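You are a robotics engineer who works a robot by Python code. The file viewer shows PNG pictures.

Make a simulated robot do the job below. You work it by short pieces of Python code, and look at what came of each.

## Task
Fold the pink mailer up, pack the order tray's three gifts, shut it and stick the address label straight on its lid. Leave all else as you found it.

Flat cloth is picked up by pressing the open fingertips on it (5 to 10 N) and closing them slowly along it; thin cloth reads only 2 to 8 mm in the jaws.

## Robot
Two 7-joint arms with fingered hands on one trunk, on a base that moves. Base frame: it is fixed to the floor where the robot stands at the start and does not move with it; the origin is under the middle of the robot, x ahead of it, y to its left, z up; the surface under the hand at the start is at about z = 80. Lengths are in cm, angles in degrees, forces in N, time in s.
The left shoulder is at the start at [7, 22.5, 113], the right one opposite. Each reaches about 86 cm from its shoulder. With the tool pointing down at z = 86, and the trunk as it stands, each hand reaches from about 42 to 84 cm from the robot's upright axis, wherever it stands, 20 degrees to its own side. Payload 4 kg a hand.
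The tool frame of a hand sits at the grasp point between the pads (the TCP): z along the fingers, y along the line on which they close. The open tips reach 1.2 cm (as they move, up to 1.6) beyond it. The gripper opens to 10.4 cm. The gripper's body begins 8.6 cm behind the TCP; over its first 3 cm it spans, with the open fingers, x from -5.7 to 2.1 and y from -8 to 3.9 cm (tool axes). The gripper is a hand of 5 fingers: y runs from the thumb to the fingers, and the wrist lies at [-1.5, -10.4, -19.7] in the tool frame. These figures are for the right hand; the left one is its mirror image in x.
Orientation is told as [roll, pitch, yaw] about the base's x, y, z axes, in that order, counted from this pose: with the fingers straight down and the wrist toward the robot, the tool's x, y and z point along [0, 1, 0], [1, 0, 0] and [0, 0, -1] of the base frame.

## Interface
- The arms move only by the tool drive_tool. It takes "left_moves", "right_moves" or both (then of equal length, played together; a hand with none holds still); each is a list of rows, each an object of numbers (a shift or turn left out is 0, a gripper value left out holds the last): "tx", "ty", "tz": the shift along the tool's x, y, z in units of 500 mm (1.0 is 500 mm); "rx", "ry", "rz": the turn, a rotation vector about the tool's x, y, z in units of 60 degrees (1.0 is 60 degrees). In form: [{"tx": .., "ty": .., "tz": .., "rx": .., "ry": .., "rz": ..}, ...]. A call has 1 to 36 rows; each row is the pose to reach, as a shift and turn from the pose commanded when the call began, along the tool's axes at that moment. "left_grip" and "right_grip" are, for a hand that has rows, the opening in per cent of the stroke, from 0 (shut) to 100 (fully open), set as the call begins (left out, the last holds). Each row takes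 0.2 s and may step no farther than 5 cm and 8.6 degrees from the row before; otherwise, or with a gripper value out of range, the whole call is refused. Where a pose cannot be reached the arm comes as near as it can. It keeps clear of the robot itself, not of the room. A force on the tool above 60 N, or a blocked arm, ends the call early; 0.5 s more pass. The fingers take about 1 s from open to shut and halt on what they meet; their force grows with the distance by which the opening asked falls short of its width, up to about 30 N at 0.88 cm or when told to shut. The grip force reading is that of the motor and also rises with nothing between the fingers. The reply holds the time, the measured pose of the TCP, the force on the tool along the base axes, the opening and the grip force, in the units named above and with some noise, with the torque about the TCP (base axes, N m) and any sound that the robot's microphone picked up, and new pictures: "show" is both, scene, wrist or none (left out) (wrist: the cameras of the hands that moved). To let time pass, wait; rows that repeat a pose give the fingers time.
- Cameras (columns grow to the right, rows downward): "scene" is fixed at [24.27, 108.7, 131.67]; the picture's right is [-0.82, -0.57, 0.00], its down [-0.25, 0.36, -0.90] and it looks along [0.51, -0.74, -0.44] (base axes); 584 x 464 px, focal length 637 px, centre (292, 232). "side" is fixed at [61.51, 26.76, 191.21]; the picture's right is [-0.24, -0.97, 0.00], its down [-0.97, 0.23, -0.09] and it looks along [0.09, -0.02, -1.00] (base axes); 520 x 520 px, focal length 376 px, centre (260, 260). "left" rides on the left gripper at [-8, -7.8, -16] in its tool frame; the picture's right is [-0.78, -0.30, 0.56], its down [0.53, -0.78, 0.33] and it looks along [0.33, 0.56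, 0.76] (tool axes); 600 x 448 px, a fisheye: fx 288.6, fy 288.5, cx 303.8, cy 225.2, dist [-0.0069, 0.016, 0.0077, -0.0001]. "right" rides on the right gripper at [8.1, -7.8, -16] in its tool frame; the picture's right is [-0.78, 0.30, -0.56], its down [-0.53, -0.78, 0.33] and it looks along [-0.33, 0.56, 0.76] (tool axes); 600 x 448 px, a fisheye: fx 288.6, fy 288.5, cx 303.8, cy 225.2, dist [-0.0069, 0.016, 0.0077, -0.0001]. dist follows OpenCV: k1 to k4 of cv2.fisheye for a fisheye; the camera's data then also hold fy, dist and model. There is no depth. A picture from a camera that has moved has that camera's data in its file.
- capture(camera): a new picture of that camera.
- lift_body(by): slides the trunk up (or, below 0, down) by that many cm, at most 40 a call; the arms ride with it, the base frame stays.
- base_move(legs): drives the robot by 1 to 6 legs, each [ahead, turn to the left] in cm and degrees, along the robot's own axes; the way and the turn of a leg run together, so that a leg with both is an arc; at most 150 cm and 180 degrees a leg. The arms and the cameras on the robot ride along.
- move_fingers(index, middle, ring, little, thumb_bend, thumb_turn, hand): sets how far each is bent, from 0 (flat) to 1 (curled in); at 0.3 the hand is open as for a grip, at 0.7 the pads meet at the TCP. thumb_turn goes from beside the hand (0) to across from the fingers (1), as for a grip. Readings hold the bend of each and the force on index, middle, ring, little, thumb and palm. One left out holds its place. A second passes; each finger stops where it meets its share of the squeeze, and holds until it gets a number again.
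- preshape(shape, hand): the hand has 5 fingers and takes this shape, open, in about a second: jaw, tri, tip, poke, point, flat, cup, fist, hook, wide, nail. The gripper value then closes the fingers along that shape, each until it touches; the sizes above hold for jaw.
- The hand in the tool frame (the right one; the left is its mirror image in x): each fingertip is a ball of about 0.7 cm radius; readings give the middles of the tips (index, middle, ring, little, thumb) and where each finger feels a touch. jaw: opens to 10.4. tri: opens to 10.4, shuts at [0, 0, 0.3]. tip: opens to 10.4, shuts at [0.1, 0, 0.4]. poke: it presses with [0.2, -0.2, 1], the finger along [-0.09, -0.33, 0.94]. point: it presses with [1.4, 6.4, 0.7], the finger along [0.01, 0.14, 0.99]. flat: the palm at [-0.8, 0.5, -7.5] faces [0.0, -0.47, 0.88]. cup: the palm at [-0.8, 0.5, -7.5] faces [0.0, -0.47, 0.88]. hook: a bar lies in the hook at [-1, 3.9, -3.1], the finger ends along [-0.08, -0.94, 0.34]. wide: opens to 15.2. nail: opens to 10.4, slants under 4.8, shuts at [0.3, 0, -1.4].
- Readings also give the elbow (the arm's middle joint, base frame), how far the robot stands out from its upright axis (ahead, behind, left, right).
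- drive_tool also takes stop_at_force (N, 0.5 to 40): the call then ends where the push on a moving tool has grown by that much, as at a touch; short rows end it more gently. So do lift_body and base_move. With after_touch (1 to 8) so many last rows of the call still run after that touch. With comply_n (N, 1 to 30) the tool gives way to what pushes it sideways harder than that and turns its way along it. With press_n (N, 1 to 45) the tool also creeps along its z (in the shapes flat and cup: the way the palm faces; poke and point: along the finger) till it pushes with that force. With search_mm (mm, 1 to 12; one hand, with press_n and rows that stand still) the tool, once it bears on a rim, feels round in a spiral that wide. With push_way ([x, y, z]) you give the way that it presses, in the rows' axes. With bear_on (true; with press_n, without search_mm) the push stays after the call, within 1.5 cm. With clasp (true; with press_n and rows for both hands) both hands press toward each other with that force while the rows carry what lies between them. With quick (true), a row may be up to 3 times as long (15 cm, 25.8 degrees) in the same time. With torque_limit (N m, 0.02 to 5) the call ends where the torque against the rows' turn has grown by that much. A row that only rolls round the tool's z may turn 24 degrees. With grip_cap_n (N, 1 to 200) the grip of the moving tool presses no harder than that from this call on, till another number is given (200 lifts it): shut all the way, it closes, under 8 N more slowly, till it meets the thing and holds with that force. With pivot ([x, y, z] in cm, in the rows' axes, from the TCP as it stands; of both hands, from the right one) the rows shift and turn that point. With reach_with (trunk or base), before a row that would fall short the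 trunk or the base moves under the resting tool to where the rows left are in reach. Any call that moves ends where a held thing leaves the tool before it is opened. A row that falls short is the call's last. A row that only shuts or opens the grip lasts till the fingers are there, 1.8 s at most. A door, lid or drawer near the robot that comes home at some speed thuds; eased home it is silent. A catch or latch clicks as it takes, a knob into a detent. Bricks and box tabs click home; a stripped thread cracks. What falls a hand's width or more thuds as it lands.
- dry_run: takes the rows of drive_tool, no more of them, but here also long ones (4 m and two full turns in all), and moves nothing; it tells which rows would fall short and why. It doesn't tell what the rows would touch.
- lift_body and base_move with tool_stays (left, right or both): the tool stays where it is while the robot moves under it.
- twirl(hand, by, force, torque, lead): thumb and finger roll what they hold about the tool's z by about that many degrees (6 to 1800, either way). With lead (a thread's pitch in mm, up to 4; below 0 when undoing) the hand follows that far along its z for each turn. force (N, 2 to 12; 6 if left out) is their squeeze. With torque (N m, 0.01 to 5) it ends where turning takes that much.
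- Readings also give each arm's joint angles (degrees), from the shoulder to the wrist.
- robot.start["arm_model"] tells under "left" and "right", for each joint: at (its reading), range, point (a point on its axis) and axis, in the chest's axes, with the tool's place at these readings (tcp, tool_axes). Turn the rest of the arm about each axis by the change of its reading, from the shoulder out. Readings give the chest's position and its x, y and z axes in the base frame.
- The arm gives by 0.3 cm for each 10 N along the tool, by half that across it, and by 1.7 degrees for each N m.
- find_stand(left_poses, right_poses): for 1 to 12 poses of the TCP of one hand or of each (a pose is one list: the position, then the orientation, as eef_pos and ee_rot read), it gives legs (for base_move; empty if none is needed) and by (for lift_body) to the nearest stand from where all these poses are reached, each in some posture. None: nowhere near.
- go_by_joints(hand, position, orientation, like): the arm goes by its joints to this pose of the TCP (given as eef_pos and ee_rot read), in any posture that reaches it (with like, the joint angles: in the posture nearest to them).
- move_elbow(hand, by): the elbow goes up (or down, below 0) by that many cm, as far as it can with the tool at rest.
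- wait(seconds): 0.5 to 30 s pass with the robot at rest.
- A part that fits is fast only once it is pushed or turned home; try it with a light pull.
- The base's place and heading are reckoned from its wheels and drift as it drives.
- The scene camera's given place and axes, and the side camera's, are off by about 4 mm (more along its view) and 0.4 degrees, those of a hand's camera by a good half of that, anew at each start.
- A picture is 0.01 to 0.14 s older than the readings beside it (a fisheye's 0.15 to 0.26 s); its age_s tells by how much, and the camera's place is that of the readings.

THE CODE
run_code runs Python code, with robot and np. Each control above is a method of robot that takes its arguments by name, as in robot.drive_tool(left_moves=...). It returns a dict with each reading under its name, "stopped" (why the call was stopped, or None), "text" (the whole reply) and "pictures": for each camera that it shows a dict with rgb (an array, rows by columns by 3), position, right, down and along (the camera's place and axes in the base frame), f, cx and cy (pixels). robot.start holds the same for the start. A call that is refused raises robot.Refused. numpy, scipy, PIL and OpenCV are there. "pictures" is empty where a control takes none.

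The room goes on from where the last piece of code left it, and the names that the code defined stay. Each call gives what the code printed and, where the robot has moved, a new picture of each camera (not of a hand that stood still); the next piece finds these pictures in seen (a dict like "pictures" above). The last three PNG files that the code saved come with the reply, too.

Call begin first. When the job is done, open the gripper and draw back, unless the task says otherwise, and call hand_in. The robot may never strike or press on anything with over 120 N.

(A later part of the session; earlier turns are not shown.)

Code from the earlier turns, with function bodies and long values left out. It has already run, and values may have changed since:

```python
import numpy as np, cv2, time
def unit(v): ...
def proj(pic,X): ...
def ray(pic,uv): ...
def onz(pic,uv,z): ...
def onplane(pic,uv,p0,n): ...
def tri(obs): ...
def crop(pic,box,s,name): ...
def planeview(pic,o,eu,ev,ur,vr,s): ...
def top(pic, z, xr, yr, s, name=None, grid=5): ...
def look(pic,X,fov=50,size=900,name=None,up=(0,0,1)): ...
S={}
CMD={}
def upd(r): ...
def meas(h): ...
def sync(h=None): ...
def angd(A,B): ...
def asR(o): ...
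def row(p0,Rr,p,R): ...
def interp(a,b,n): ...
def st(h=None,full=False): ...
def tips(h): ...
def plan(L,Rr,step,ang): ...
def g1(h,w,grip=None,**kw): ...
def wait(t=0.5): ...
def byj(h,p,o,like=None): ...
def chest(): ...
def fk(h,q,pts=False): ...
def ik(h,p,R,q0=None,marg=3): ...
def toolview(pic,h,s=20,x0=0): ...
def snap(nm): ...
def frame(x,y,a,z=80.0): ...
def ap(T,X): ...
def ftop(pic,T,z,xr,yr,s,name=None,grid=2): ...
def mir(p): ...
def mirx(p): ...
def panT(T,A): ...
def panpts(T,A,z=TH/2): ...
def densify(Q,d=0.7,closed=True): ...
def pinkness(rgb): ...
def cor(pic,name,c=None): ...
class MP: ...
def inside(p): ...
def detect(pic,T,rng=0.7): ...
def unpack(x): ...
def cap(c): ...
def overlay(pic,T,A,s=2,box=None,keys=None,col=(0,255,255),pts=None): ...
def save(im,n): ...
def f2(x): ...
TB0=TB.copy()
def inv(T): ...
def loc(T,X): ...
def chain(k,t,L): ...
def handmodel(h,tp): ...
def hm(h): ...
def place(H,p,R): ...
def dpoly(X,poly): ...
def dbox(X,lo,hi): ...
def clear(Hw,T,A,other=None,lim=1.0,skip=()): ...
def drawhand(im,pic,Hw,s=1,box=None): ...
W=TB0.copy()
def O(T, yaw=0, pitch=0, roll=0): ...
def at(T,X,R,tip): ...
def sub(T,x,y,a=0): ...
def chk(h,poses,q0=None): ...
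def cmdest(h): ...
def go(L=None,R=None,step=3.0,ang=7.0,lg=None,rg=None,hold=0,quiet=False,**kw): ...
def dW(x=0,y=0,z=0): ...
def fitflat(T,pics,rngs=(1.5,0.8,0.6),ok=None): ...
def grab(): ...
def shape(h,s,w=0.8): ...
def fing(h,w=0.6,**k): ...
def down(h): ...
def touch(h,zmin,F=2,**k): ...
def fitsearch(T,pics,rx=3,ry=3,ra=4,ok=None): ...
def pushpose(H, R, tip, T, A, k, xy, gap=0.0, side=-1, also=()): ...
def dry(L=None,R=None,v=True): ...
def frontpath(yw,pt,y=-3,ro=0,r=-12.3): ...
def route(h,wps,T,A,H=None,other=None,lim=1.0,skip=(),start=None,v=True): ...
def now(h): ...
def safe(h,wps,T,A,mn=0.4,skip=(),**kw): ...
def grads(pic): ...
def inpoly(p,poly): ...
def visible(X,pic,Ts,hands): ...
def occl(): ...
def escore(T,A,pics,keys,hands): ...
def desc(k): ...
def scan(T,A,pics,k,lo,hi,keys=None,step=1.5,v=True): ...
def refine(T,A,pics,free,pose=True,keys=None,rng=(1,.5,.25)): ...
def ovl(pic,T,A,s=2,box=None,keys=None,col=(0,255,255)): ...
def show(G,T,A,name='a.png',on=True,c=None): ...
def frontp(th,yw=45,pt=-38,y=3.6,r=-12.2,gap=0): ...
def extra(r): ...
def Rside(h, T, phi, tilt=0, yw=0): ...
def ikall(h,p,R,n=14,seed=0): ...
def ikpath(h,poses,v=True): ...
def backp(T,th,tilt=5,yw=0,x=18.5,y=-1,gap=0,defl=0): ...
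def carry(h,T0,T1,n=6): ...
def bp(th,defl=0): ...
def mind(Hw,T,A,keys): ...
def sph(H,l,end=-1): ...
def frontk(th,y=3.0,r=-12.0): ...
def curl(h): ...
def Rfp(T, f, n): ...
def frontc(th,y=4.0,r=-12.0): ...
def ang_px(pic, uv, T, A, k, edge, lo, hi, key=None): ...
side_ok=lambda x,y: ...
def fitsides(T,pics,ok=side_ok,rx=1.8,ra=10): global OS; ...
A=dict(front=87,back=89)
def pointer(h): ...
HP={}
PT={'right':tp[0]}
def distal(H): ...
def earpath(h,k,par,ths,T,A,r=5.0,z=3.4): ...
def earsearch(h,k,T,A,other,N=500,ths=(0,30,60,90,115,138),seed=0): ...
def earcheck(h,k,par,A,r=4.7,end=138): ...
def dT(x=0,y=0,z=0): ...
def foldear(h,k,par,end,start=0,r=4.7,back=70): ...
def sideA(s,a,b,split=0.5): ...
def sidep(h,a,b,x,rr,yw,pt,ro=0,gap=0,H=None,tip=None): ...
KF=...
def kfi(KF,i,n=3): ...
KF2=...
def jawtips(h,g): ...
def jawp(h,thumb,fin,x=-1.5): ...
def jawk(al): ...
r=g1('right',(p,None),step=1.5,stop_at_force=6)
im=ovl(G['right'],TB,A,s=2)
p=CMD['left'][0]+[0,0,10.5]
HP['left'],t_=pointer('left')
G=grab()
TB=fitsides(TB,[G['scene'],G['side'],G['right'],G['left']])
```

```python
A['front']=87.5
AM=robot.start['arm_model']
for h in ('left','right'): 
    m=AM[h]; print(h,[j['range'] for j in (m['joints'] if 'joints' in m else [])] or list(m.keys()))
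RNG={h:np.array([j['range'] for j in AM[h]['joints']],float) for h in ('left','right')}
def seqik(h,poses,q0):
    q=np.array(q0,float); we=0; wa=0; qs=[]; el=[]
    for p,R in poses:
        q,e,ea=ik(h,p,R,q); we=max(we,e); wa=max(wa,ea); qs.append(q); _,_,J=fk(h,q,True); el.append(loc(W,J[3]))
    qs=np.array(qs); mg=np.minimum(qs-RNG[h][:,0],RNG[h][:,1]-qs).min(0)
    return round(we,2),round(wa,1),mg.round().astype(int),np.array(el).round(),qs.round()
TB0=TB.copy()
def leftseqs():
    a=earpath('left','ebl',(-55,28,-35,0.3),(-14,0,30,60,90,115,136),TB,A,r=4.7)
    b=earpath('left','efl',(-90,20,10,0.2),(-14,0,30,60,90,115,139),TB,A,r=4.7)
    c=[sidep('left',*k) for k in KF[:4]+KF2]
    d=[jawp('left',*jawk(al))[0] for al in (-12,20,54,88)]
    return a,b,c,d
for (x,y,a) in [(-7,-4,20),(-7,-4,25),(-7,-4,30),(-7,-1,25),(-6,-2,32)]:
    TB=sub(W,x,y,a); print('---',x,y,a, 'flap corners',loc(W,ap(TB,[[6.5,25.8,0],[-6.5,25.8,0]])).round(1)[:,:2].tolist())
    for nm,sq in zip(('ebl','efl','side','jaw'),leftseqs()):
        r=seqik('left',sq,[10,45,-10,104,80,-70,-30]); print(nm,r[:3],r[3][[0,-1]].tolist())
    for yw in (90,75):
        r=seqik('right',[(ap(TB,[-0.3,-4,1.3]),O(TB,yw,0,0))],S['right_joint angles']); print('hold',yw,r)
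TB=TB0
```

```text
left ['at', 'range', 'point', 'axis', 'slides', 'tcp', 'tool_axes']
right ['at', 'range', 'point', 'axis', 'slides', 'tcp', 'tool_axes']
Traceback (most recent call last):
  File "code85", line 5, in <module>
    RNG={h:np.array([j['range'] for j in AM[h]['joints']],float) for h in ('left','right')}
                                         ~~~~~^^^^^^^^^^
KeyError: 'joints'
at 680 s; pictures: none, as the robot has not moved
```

```python
RNG={h:np.array(AM[h]['range'],float) for h in ('left','right')}; print(RNG)
def seqik(h,poses,q0):
    q=np.array(q0,float); we=0; wa=0; qs=[]; el=[]
    for p,R in poses:
        q,e,ea=ik(h,p,R,q); we=max(we,e); wa=max(wa,ea); qs.append(q); _,_,J=fk(h,q,True); el.append(loc(W,J[3]))
    qs=np.array(qs); mg=np.minimum(qs-RNG[h][:,0],RNG[h][:,1]-qs).min(0)
    return round(we,2),round(wa,1),mg.round().astype(int),np.array(el).round(),qs.round()
TB0=TB.copy()
def leftseqs():
    a=earpath('left','ebl',(-55,28,-35,0.3),(-14,0,30,60,90,115,136),TB,A,r=4.7)
    b=earpath('left','efl',(-90,20,10,0.2),(-14,0,30,60,90,115,139),TB,A,r=4.7)
    c=[sidep('left',*k) for k in KF[:4]+KF2]
    d=[jawp('left',*jawk(al))[0] for al in (-12,20,54,88)]
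    return a,b,c,d
for (x,y,a) in [(-7,-4,20),(-7,-4,25),(-7,-4,30),(-7,-1,25),(-6,-2,32)]:
    TB=sub(W,x,y,a); print('---',x,y,a, 'flap corners',loc(W,ap(TB,[[6.5,25.8,0],[-6.5,25.8,0]])).round(1)[:,:2].tolist())
    for nm,sq in zip(('ebl','efl','side','jaw'),leftseqs()):
        r=seqik('left',sq,[10,45,-10,104,80,-70,-30]); print(nm,r[:3],r[3][[0,-1]].tolist())
    for yw in (90,75):
        r=seqik('right',[(ap(TB,[-0.3,-4,1.3]),O(TB,yw,0,0))],S['right_joint angles']); print('hold',yw,r)
TB=TB0
```

```text
{'left': array([[ -66.,  170.],
       [ -23.,  147.],
       [-147.,  147.],
       [   2.,  144.],
       [-164.,  164.],
       [-115.,  115.],
       [-172.,  172.]]), 'right': array([[ -66.,  170.],
       [ -23.,  147.],
       [-147.,  147.],
       [   2.,  144.],
       [-164.,  164.],
       [-115.,  115.],
       [-172.,  172.]])}
--- -7 -4 20 flap corners [[-9.7, 22.5], [-21.9, 18.0]]
ebl (np.float64(0.0), np.float64(0.0), array([ 89,  37, 113,  25,  93,  15,  97])) [[-32.0, 42.0, 14.0], [-37.0, 34.0, 8.0]]
efl (np.float64(0.0), np.float64(0.0), array([ 93,  42, 100,  11, 111,   9, 129])) [[-36.0, 42.0, 11.0], [-28.0, 37.0, 15.0]]
side (np.float64(0.0), np.float64(0.0), array([ 21,  21, 113,   5, 108,   3, 119])) [[-72.0, 35.0, 12.0], [-32.0, 31.0, 10.0]]
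jaw (np.float64(0.0), np.float64(0.0), array([ 78,  39, 108,  33,  89,  29, 125])) [[-43.0, 38.0, 6.0], [-33.0, 35.0, 10.0]]
hold 90 (np.float64(0.0), np.float64(0.0), array([112,  49, 105,  67,  82,  22,  96]), array([[-28., -31.,  17.]]), array([[ 46.,  26., -42.,  77.,  82., -93., -76.]]))
hold 75 (np.float64(0.0), np.float64(0.0), array([108,  53, 107,  60,  84,  30, 110]), array([[-30., -33.,  16.]]), array([[ 42.,  30., -40.,  84.,  80., -85., -62.]]))
--- -7 -4 25 flap corners [[-12.0, 22.1], [-23.8, 16.6]]
ebl (np.float64(0.0), np.float64(0.0), array([ 86,  36, 112,  21,  95,  17,  92])) [[-34.0, 43.0, 13.0], [-37.0, 33.0, 7.0]]
efl (np.float64(0.0), np.float64(0.0), array([ 92,  41, 100,   9, 114,   5, 135])) [[-36.0, 40.0, 10.0], [-29.0, 36.0, 14.0]]
side (np.float64(0.18), np.float64(0.1), array([ 16,   7, 110,   3, 111,   3, 115])) [[-74.0, 31.0, 13.0], [-32.0, 31.0, 10.0]]
jaw (np.float64(0.0), np.float64(0.0), array([ 74,  37, 109,  29,  98,  27, 131])) [[-45.0, 38.0, 6.0], [-34.0, 34.0, 9.0]]
hold 90 (np.float64(0.0), np.float64(0.0), array([114,  47, 105,  71,  81,  19,  91]), array([[-28., -30.,  17.]]), array([[ 48.,  24., -42.,  73.,  83., -96., -81.]]))
hold 75 (np.float64(0.0), np.float64(0.0), array([110,  51, 106,  63,  83,  27, 105]), array([[-30., -32.,  16.]]), array([[ 44.,  28., -41.,  81.,  81., -88., -67.]]))
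--- -7 -4 30 flap corners [[-14.3, 21.6], [-25.5, 15.1]]
ebl (np.float64(0.0), np.float64(0.0), array([ 84,  33, 110,  18,  97,  16,  87])) [[-36.0, 43.0, 12.0], [-38.0, 32.0, 6.0]]
efl (np.float64(0.0), np.float64(0.0), array([ 93,  42,  96,   8, 116,   3, 143])) [[-36.0, 39.0, 10.0], [-29.0, 37.0, 14.0]]
side (np.float64(2.2), np.float64(4.1), array([ 12,   3, 127,   3, 113,   3, 111])) [[-76.0, 28.0, 15.0], [-43.0, 16.0, 7.0]]
jaw (np.float64(0.0), np.float64(0.0), array([ 71,  34, 111,  26, 107,  25, 137])) [[-47.0, 37.0, 5.0], [-36.0, 32.0, 8.0]]
hold 90 (np.float64(0.0), np.float64(0.0), array([116,  46, 104,  68,  81,  17,  86]), array([[-27., -29.,  18.]]), array([[ 50.,  23., -43.,  70.,  83., -98., -86.]]))
hold 75 (np.float64(0.0), np.float64(0.0), array([112,  49, 106,  67,  83,  25, 100]), array([[-29., -31.,  17.]]), array([[ 46.,  26., -41.,  77.,  81., -90., -72.]]))
--- -7 -1 25 flap corners [[-12.0, 25.1], [-23.8, 19.6]]
ebl (np.float64(0.0), np.float64(0.0), array([ 85,  40, 114,  20,  92,  17,  93])) [[-35.0, 45.0, 14.0], [-38.0, 36.0, 7.0]]
efl (np.float64(0.0), np.float64(0.0), array([ 90,  46, 103,   7, 112,   7, 133])) [[-38.0, 43.0, 11.0], [-30.0, 39.0, 14.0]]
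side (np.float64(0.63), np.float64(0.4), array([ 16,  20, 113,   3, 109,   3, 119])) [[-74.0, 34.0, 14.0], [-33.0, 33.0, 9.0]]
jaw (np.float64(0.0), np.float64(0.0), array([ 73,  42, 111,  28,  92,  28, 128])) [[-45.0, 40.0, 6.0], [-35.0, 37.0, 9.0]]
hold 90 (np.float64(0.0), np.float64(0.0), array([114,  44, 103,  71,  82,  21,  93]), array([[-27., -28.,  17.]]), array([[ 48.,  21., -44.,  73.,  82., -94., -79.]]))
hold 75 (np.float64(0.0), np.float64(0.0), array([111,  48, 104,  63,  85,  29, 107]), array([[-29., -30.,  16.]]), array([[ 45.,  25., -43.,  81.,  79., -86., -65.]]))
--- -6 -2 32 flap corners [[-14.2, 23.3], [-25.2, 16.4]]
ebl (np.float64(0.0), np.float64(0.0), array([ 83,  35, 112,  18,  96,  17,  86])) [[-37.0, 45.0, 12.0], [-38.0, 33.0, 7.0]]
efl (np.float64(0.0), np.float64(0.0), array([ 92,  44,  99,   7, 116,   3, 142])) [[-36.0, 40.0, 10.0], [-30.0, 38.0, 14.0]]
side (np.float64(2.25), np.float64(4.2), array([ 12,   3, 129,   3, 113,   3, 111])) [[-76.0, 28.0, 15.0], [-43.0, 16.0, 7.0]]
jaw (np.float64(0.0), np.float64(0.0), array([ 70,  36, 113,  25, 106,  25, 138])) [[-47.0, 37.0, 5.0], [-36.0, 34.0, 8.0]]
hold 90 (np.float64(0.0), np.float64(0.0), array([118,  42, 103,  63,  82,  16,  83]), array([[-25., -27.,  18.]]), array([[ 52.,  19., -44.,  65.,  82., -99., -89.]]))
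hold 75 (np.float64(0.0), np.float64(0.0), array([114,  45, 104,  71,  83,  24,  98]), array([[-27., -29.,  17.]]), array([[ 48.,  22., -43.,  73.,  81., -91., -74.]]))
at 680 s; pictures: none, as the robot has not moved
```

```python
safe('left',[(ap(W,[-8,28,18]),O(W,-70,0,0)),(ap(W,[-16,31,18]),O(W,-45,10,0))],TB,A,step=2.5)
print(S['left_elbow'],loc(W,S['left_elbow']))
Rr=O(TB,90,0,0)
safe('right',[(ap(TB,[-1.3,-10.55,10.5]),Rr),(ap(TB,[-1.3,-10.55,3.6]),Rr)],TB,A,mn=0.2,step=1.2,stop_at_force=5)
g1('right',(None,None),grip=0,hold=6,grip_cap_n=18)
T1=sub(W,-8,-4,20)
wp=carry('right',TB,T1,8)
print(dry(R=wp)); 
for i in (2,4,6,8):
    M=inv(TB)@T1; T=sub(TB,M[0,3]*i/8,M[1,3]*i/8,np.degrees(np.arctan2(M[1,0],M[0,0]))*i/8); print(clear(now('left'),T,A,None,lim=5)[:3])
```

```text
route l {}
L p [49.12 32.03 98.03] rpy [  0.3  10.  -36.7] F [-1.   0.3  0.6] w 4.34 ff [0.0, 0.1, 0.0, 0.0, 0.0, 0.0] j [ 112   76 -110  126   92  -62    6]
[20.05, 56.43, 120.05] [-41.46  59.05  40.05]
  route r {}
R p [58.25 -7.7  83.57] rpy [ 0.   0.2 73. ] F [0.5 0.6 0.2] w 3.48 ff [0.0, 0.1, 0.0, 0.0, 0.0, 0.0] j [ 28  43 -36 114  67 -72 -22]
R p [58.24 -7.7  83.6 ] rpy [ 0.1  0.2 73.1] F [-0.1  0.6 -0.4] w 0.23 ff [11.4, 3.1, 2.3, 0.7, 17.0, 0.0] j [ 28  43 -36 114  67 -72 -22]
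  dry: every row is in reach
True
[]
[]
[]
[]
at 688 s; pictures: scene, right, left, side
```

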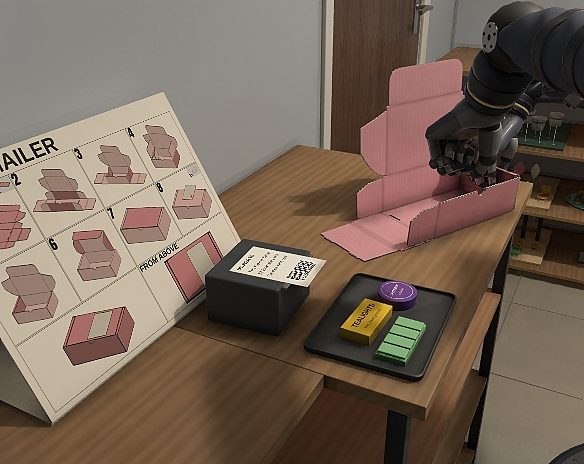

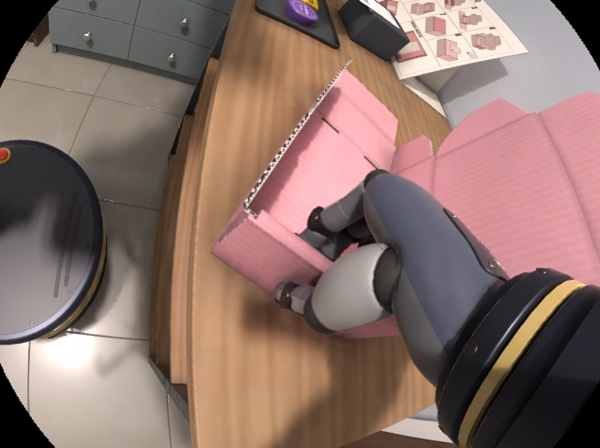

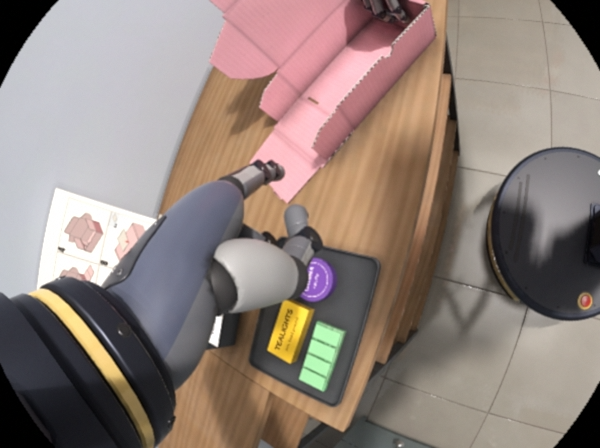

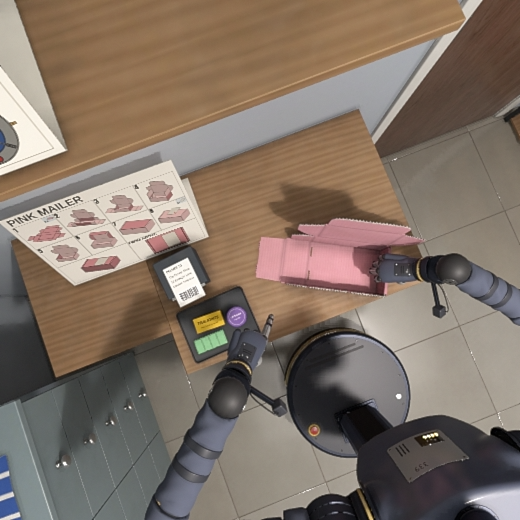

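```python
print(S['right_fingertips'],S['right_touch'])
G=grab()
def fitbox(T,G,ra=10,rx=1.8):
    return fitsides(T,[G[k] for k in G],ok=lambda x,y:abs(x)<6.9 and y>17,rx=rx,ra=ra)
Tg=sub(TB,0,-10.5,-6); Tg=sub(Tg,0,10.5,0)
TB=fitbox(Tg,G)
show(G,TB,A)
```

```text
[[0.67, 0.55, 0.36], [-1.09, 0.61, 0.26], [-2.59, 0.46, 0.12], [-4.22, 0.39, -1.2], [0.15, -1.3, 0.3]] [[0.89, 0.22, 0.41], [-1.13, 0.08, 0.3], [-2.74, -0.09, 0.09], [-4.23, -0.12, -1.15], [0.08, -0.77, 0.28]]
fit in W [-6.   -1.23] -28.1 [24, 29, 22, 7] 0.46
at 688 s; pictures: a.png
```

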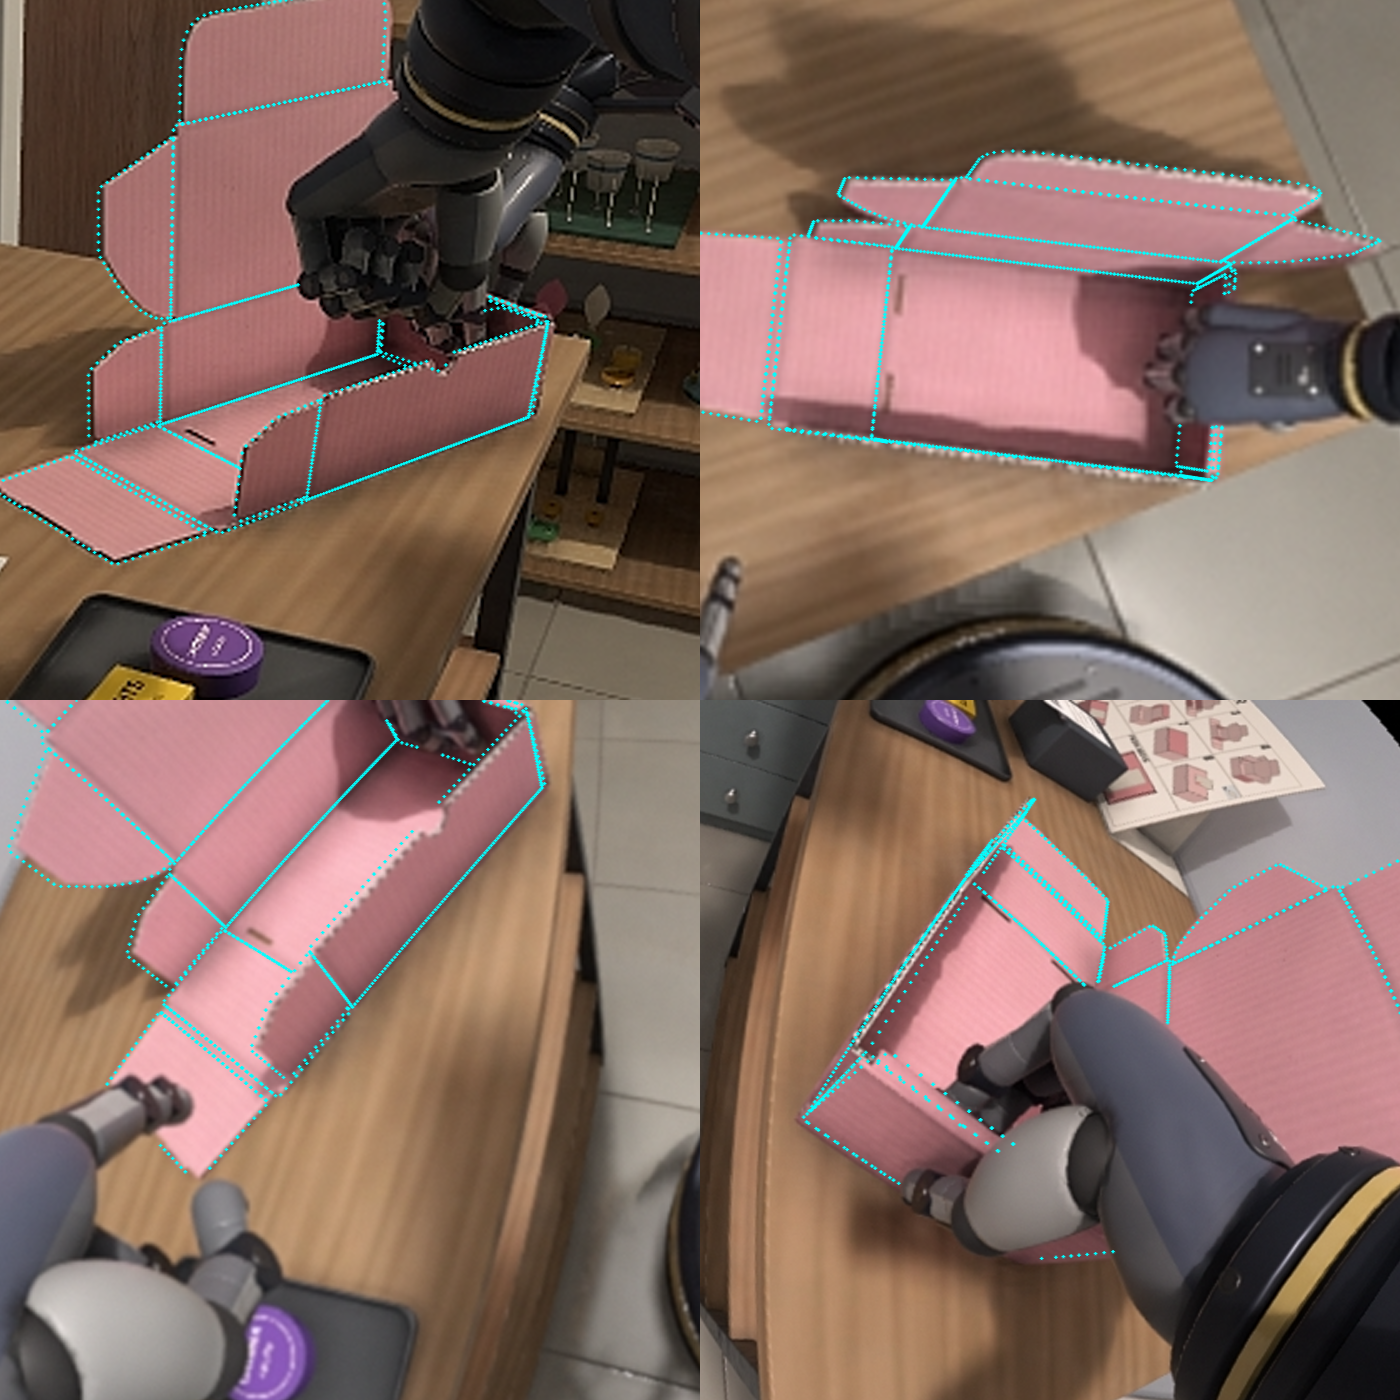

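```python
wp=carry('right',TB,T1,8); print(dry(R=wp))
g1('right',wp,step=0.8,ang=2.5,stop_at_force=8); wait(0.5)
G=grab(); TB=fitbox(T1,G,ra=14,rx=2.5); show(G,TB,A)
```

```text
dry: every row is in reach
True
R p [ 65.13 -11.47  83.65] rpy [  0.1   0.3 121.2] F [-1.2  0.4  0.3] w 0.18 ff [13.0, 2.4, 1.9, 0.9, 18.2, 0.0] j [ 49  34 -43  76  89 -97 -83]
fit in W [-8.09 -4.13] 20.89 [16, 21, 25, 14] 0.55
at 694 s; pictures: scene, right, side, a.png
```

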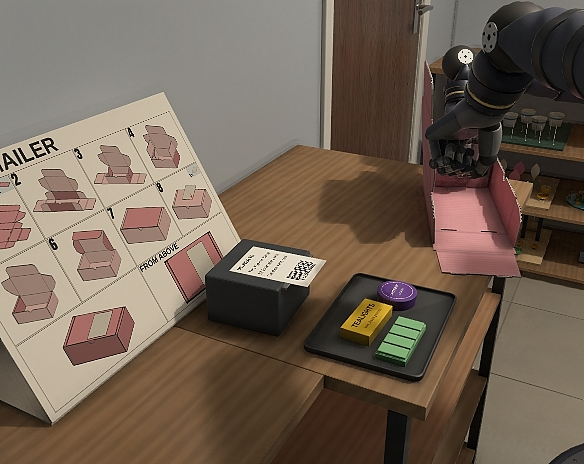

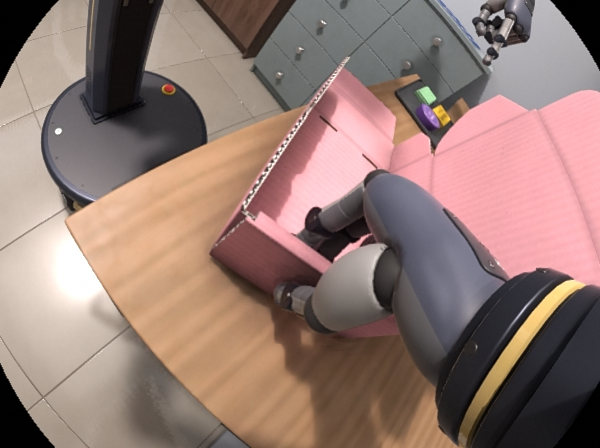

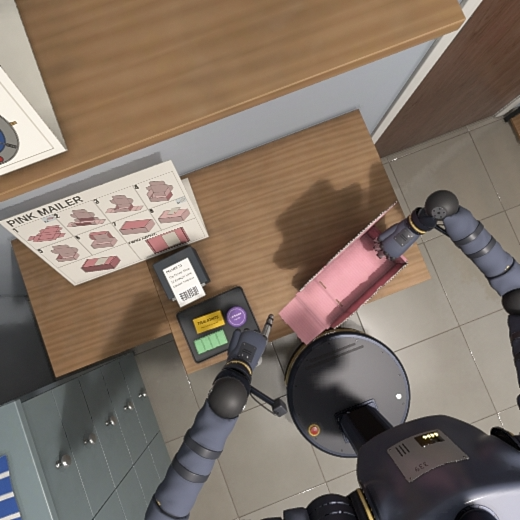

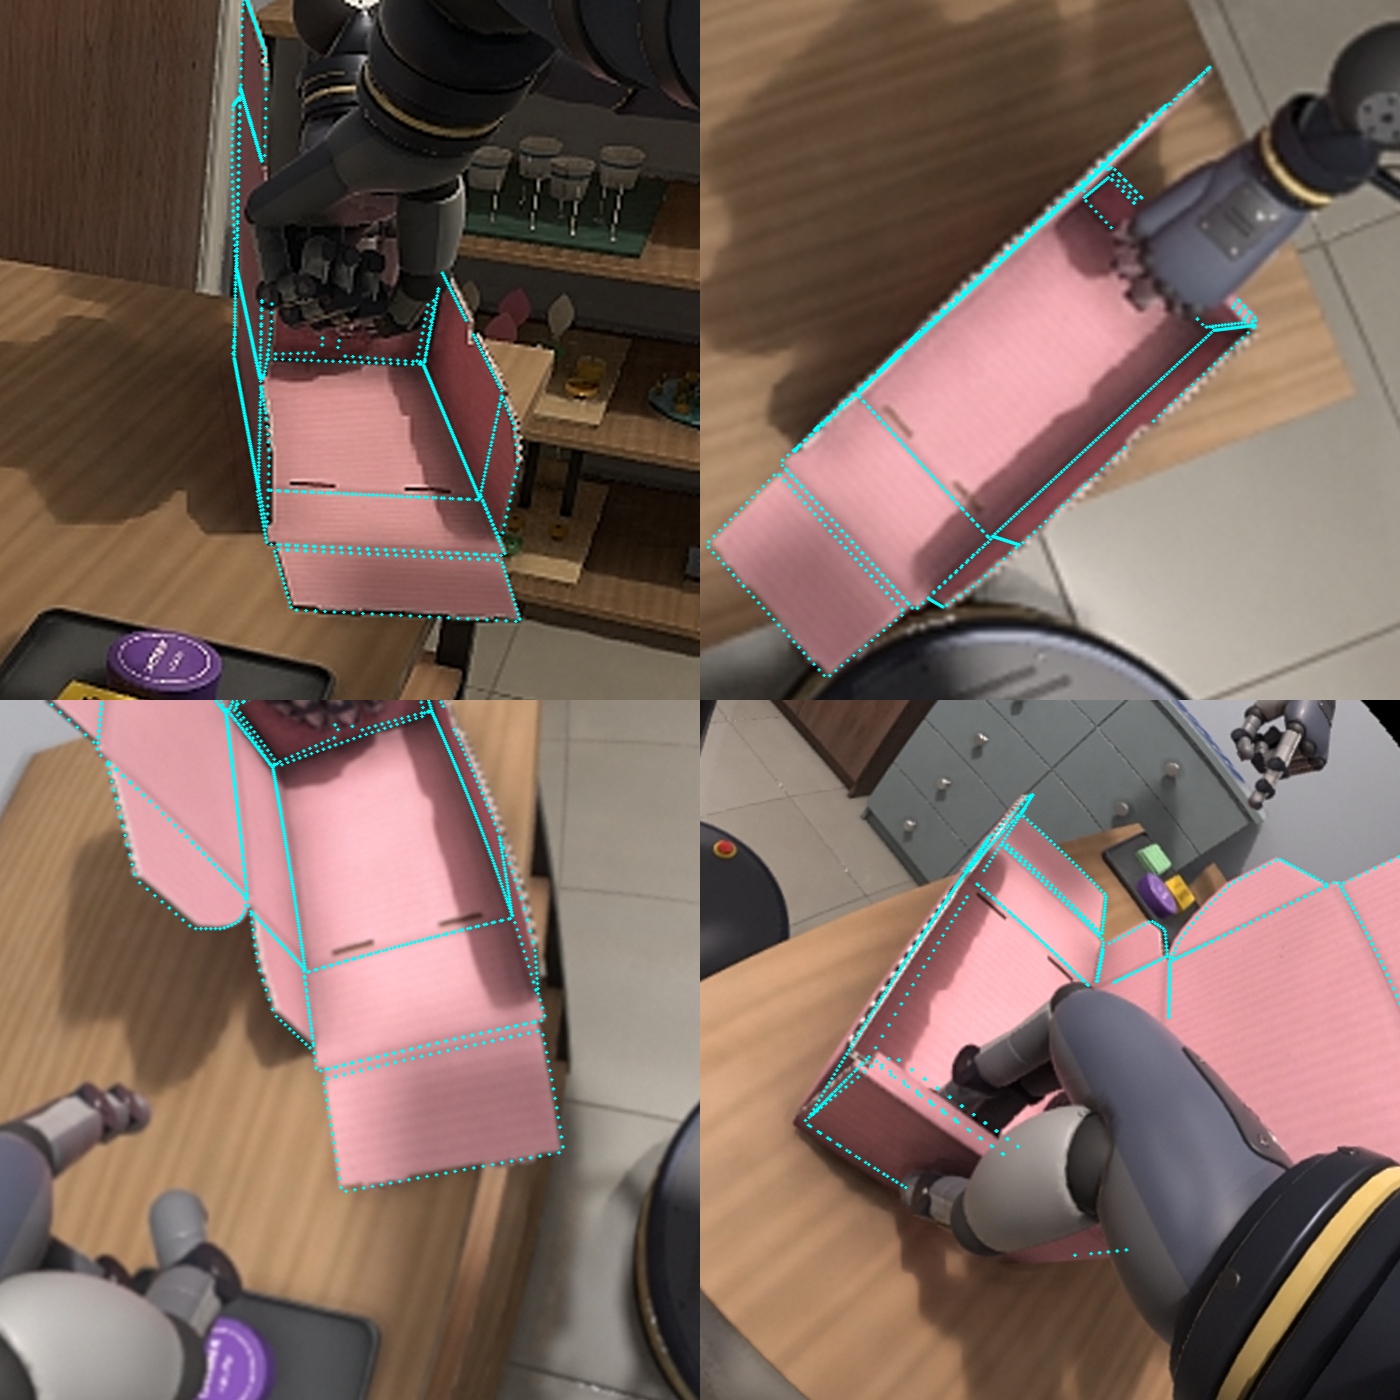

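```python
g1('right',(None,None),grip=35,hold=4,grip_cap_n=200)
g1('right',(CMD['right'][0]+[0,0,7],None),step=1.5,stop_at_force=6)
G=grab(); TB=fitbox(TB,G,ra=6,rx=1.2)
RRh=O(TB,90,-0.5,-4)
safe('right',[(ap(TB,[-0.3,-4.2,10.6]),RRh)],TB,A,step=2,grip=70)
wait(0.5)
print(route('right',[(ap(TB,[-0.3,-4.2,1.3]),RRh)],TB,A,skip=('base','table'),lim=2))
print(loc(TB,tips('right')))
```

```text
R p [ 65.15 -11.45  83.65] rpy [  0.1   0.3 121.2] F [0.4 0.4 0.9] w 3.55 ff [0.0, 0.0, 0.0, 0.1, 0.0, 0.1] j [ 49  34 -43  76  89 -97 -83]
R p [ 65.24 -11.31  90.58] rpy [  0.    0.3 121.2] F [-0.1  0.8  0. ] w 3.55 ff [0.0, 0.0, 0.0, 0.0, 0.1, 0.0] j [  54   34  -40   80   93 -103  -76]
fit in W [-8.08 -4.11] 21.76 [15, 16, 25, 18] 0.69
  route r {}
R p [63.54 -5.51 90.57] rpy [ -4.1  -0.7 119.6] F [ 0.8 -1.1  0.5] w 7.37 ff [0.0, 0.0, 0.0, 0.0, 0.0, 0.1] j [ 52  31 -40  88  90 -96 -69]
  route r {'ir': (0.66, 'th3', 0), 'rr': (0.68, 'th3', 0), 'orr': (1.26, 'th3', 0), 'efr': (1.07, 'th3', 0), 'ebr': (1.19, 'th3', 0)}
{'ir': (0.66, 'th3', 0), 'rr': (0.68, 'th3', 0), 'orr': (1.26, 'th3', 0), 'efr': (1.07, 'th3', 0), 'ebr': (1.19, 'th3', 0)}
[[-0.84  0.01 10.18]
 [ 0.89  0.03 10.25]
 [ 2.49  0.02 10.87]
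 [ 3.89  0.17 12.22]
 [-0.11 -8.81 10.17]]
at 702 s; pictures: scene, right, side
```

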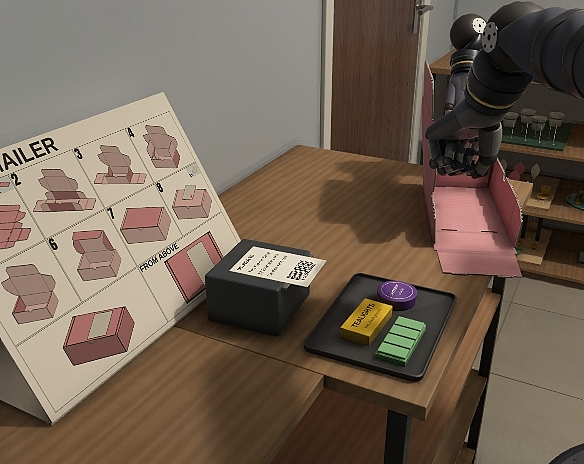

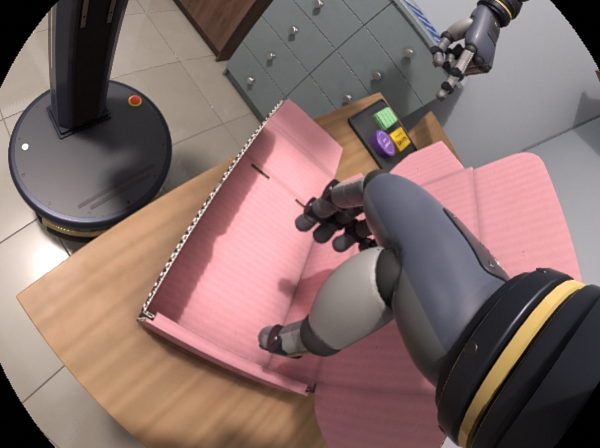

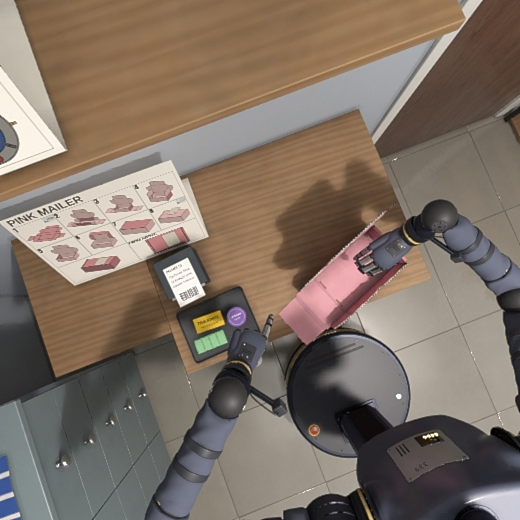

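```python
safe('right',[(ap(TB,[-0.3,-3.7,10.6]),RRh),(ap(TB,[-0.3,-3.7,3]),RRh)],TB,A,step=1.5,stop_at_force=5)
touch('right',0.15)
go(R=(None,None),hold=6,press_n=14,bear_on=True)
G=grab(); TB=fitbox(TB,G,ra=4,rx=1.0)
PL={'ebl':(-55,28,-35,0.3),'efl':(-90,20,10,0.2)}
for k in PL: earcheck('left',k,PL[k],A)
print(loc(W,S['left_elbow']))
```

```text
route r {}
R p [63.2  -5.09 83.03] rpy [ -3.9  -0.8 119.8] F [-0.5  0.6 -0.8] w 7.37 ff [0.0, 0.0, 0.1, 0.1, 0.0, 0.0] j [ 45  30 -43  84  86 -90 -76]
   >> stopped in row 5 (right hand): the force on the tool changed by as much as was asked
R p [63.25 -5.14 81.58] rpy [ -4.1  -0.7 119.7] F [-0.2  0.1 -0.3] w 7.36 ff [0.0, 0.0, 0.0, 0.0, 0.3, 0.1] j [ 44  30 -43  83  85 -89 -78]
R p [63.22 -5.11 81.53] rpy [ -4.   -0.6 120. ] F [-1.2 -1.8 13.6] w 7.29 ff [5.9, 0.0, 0.0, 0.0, 7.6, 0.0] j [ 44  29 -43  82  84 -89 -78]
fit in W [-8.04 -4.1 ] 21.9 [15, 16, 25, 13] 0.7
ebl (-55, 28, -35, 0.3) [] [119, 109, 92, 75, 59, 47, 38]
  dry: every row is in reach
efl (-90, 20, 10, 0.2) [] [101, 89, 70, 52, 38, 34, 39]
  dry: left hand would fall short: row 1 (row 1: joint 4 at its end (1 is at the shoulder); short by 3.1 cm and 5.0 degrees; another posture of the arm reaches the last pose; with reach_with the robot looks for a place from which the rows are in reach)
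[-41.62  59.1   39.87]
at 709 s; pictures: scene, right, side
```

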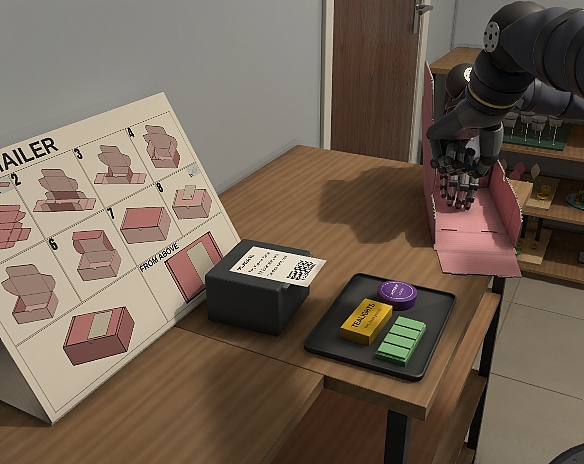

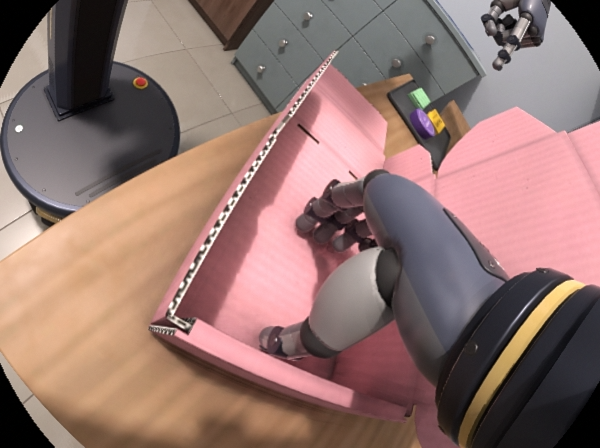

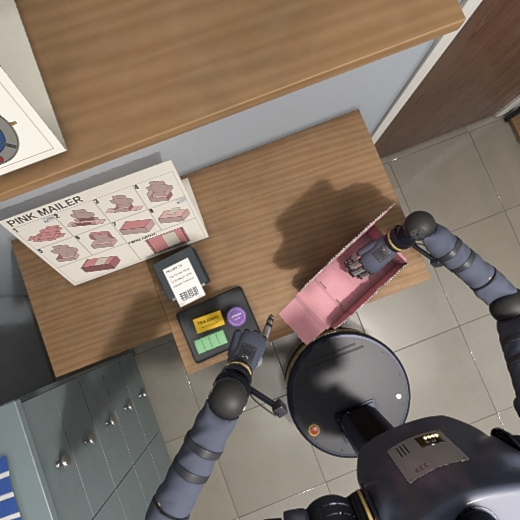

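```python
upd(robot.move_elbow(hand='left',by=-20)); st('left'); print(loc(W,S['left_elbow']), S.get('right_still pressing with'))
w0=earpath('left','ebl',PL['ebl'],[-16],TB,A,r=4.7)[0]
pre=(w0[0]+dT(0,6,4),w0[1]); pre2=(w0[0]+dT(0,4,0),w0[1])
safe('left',[(pre[0]+[0,0,4],pre[1]),pre,pre2,w0],TB,A,step=1.5,stop_at_force=5,mn=0.3)
G=grab(); show(G,TB,A); print(loc(TB,tips('left')[0]))
```

```text
L p [48.82 32.03 98.07] rpy [ -0.1   9.7 -36.9] F [-0.6 -0.2 -0.3] w 4.34 ff [0.0, 0.0, 0.1, 0.1, 0.0, 0.1] j [  32   52  -10  126   75 -102    1]
[-37.87  53.09  20.2 ] 14
  route l {}
L p [54.39 19.25 85.76] rpy [-34.9  27.6 -25.5] F [ 0.1 -0.5  0.5] w 4.34 ff [0.1, 0.0, 0.0, 0.0, 0.0, 0.0] j [ 38  35 -36  97  76 -92  26]
[ 8.96 14.75  3.3 ]
at 722 s; pictures: scene, right, left, side, a.png
```

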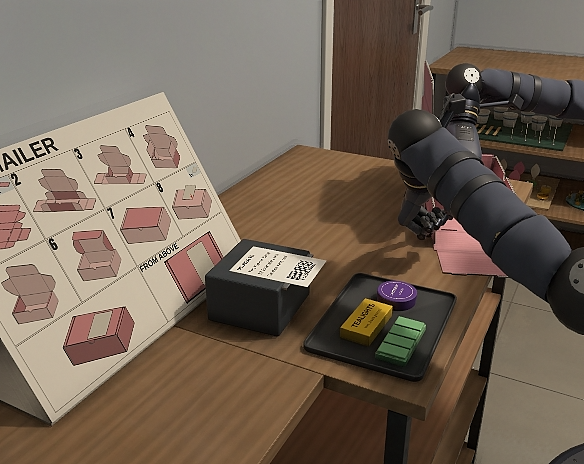

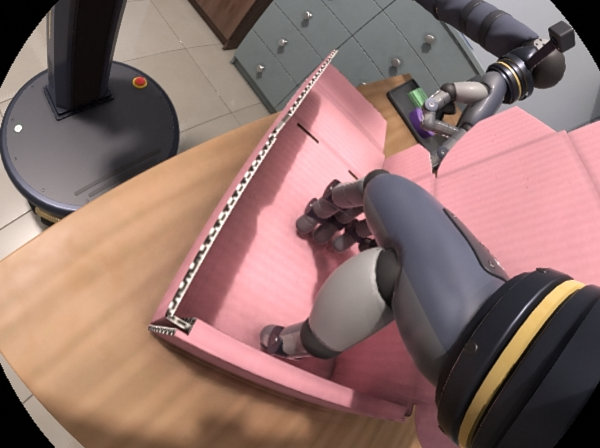

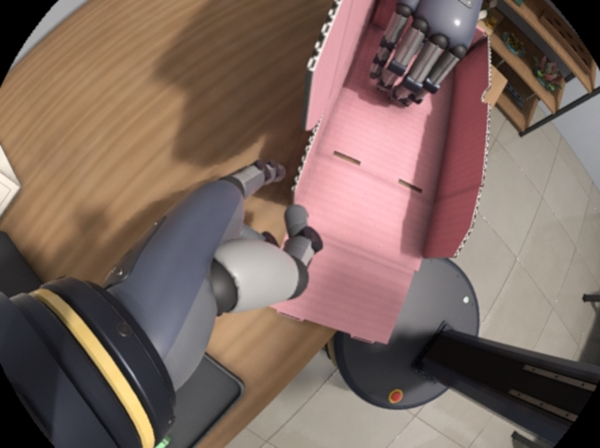

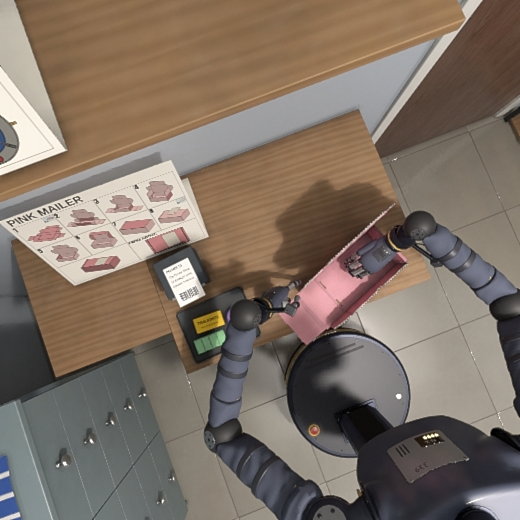

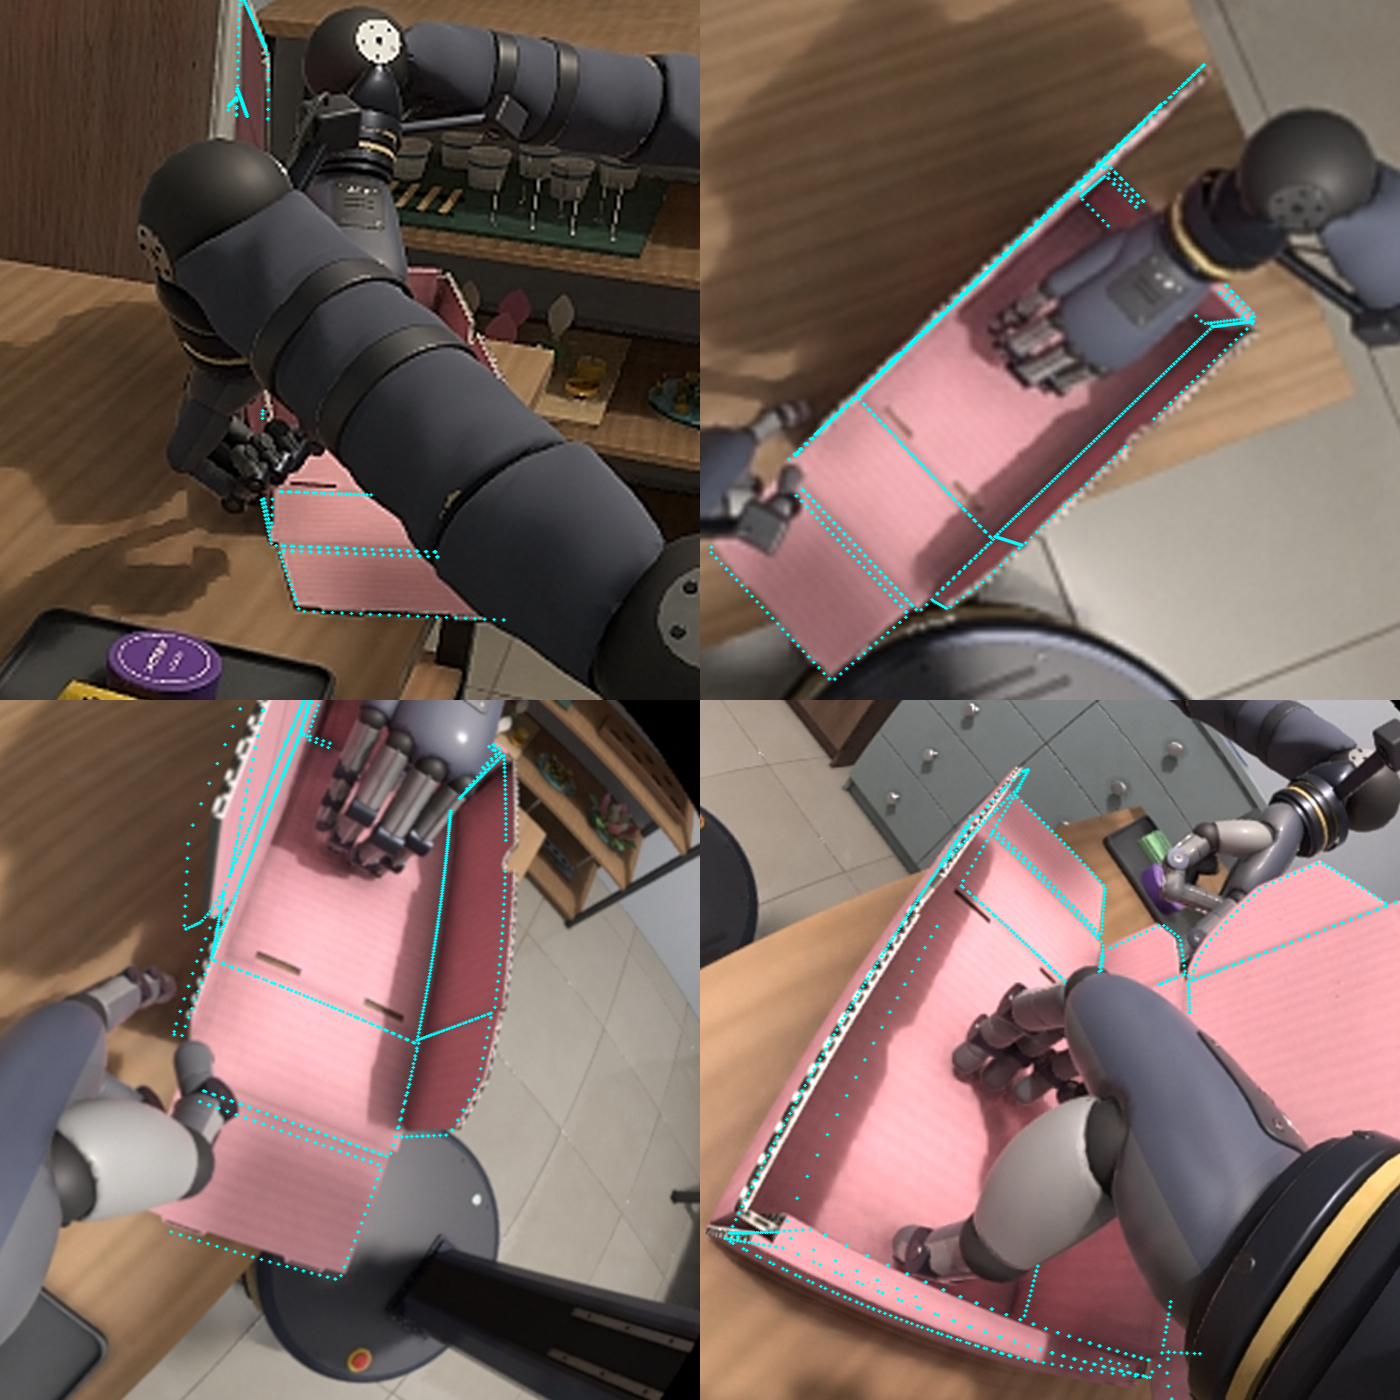

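```python
TB=fitbox(TB,{k:G[k] for k in ('scene','side','left')},ra=4,rx=1.0)
print(scan(TB,A,[G['left'],G['side']],'back',80,95,step=0.5,keys=('back','ebl','dl','lid')))
print(scan(TB,A,[G['left'],G['side'],G['scene']],'front',80,95,step=0.5,keys=('front','efl')))
save(ovl(G['left'],TB,A,s=2),'a.png')
```

```text
fit in W [-8.15 -4.62] 21.69 [4, 3, 16] 1.21
  scan back [(87.0, 213), (90.5, 208), (80.0, 139)] med 176
87.0
  scan front [(87.0, 139)] med 106
87.0
at 722 s; pictures: a.png
```

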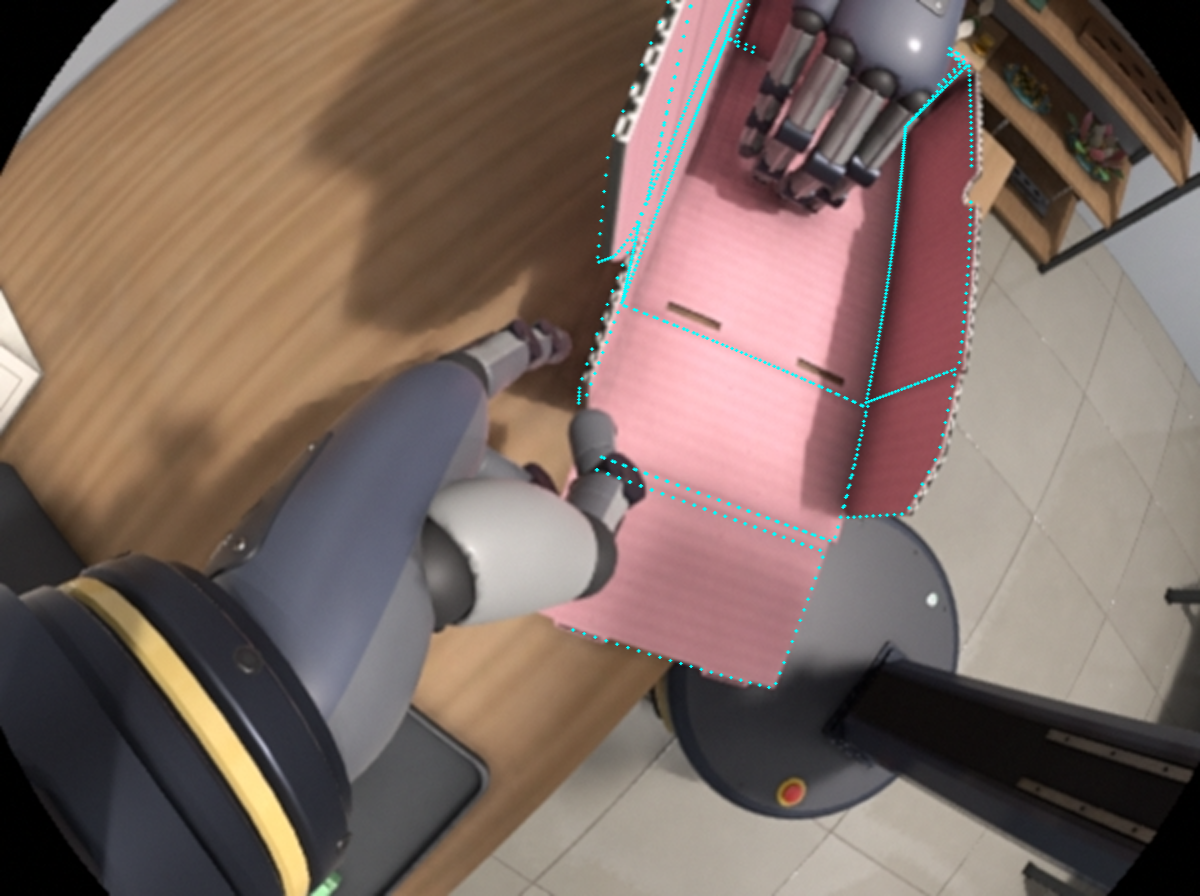

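```python
A['back']=87.3; A['front']=87
res=foldear('left','ebl',PL['ebl'],134,start=-10)
print(A['ebl'], res[2] if res else None)
if res: show(res[1],TB,A); save(ovl(res[0]['left'],TB,{**A,'ebl':res[2]},s=2),'b.png')
```

```text
50 [-1.1, 1.8, -0.5] [1.4, 0.0, 0.0, 0.0, 0.0, 0.0]
100 [-0.8, 0.1, -0.1] [1.2, 0.1, 0.1, 0.0, 0.0, 0.0]
134 [-4.9, 2.7, 2.3] [5.8, 0.1, 0.1, 0.0, 0.1, 0.0]
  scan ebl [(143.0, 25), (120.0, 19), (109.0, 18)] med 17
[0.1, 0.0, 0.0, 0.0, 0.0, 0.0]
  scan ebl [(102.0, 49), (83.0, 25), (120.0, 24)] med 24
102.0 143.0
at 737 s; pictures: scene, left, side, a.png, b.png
```

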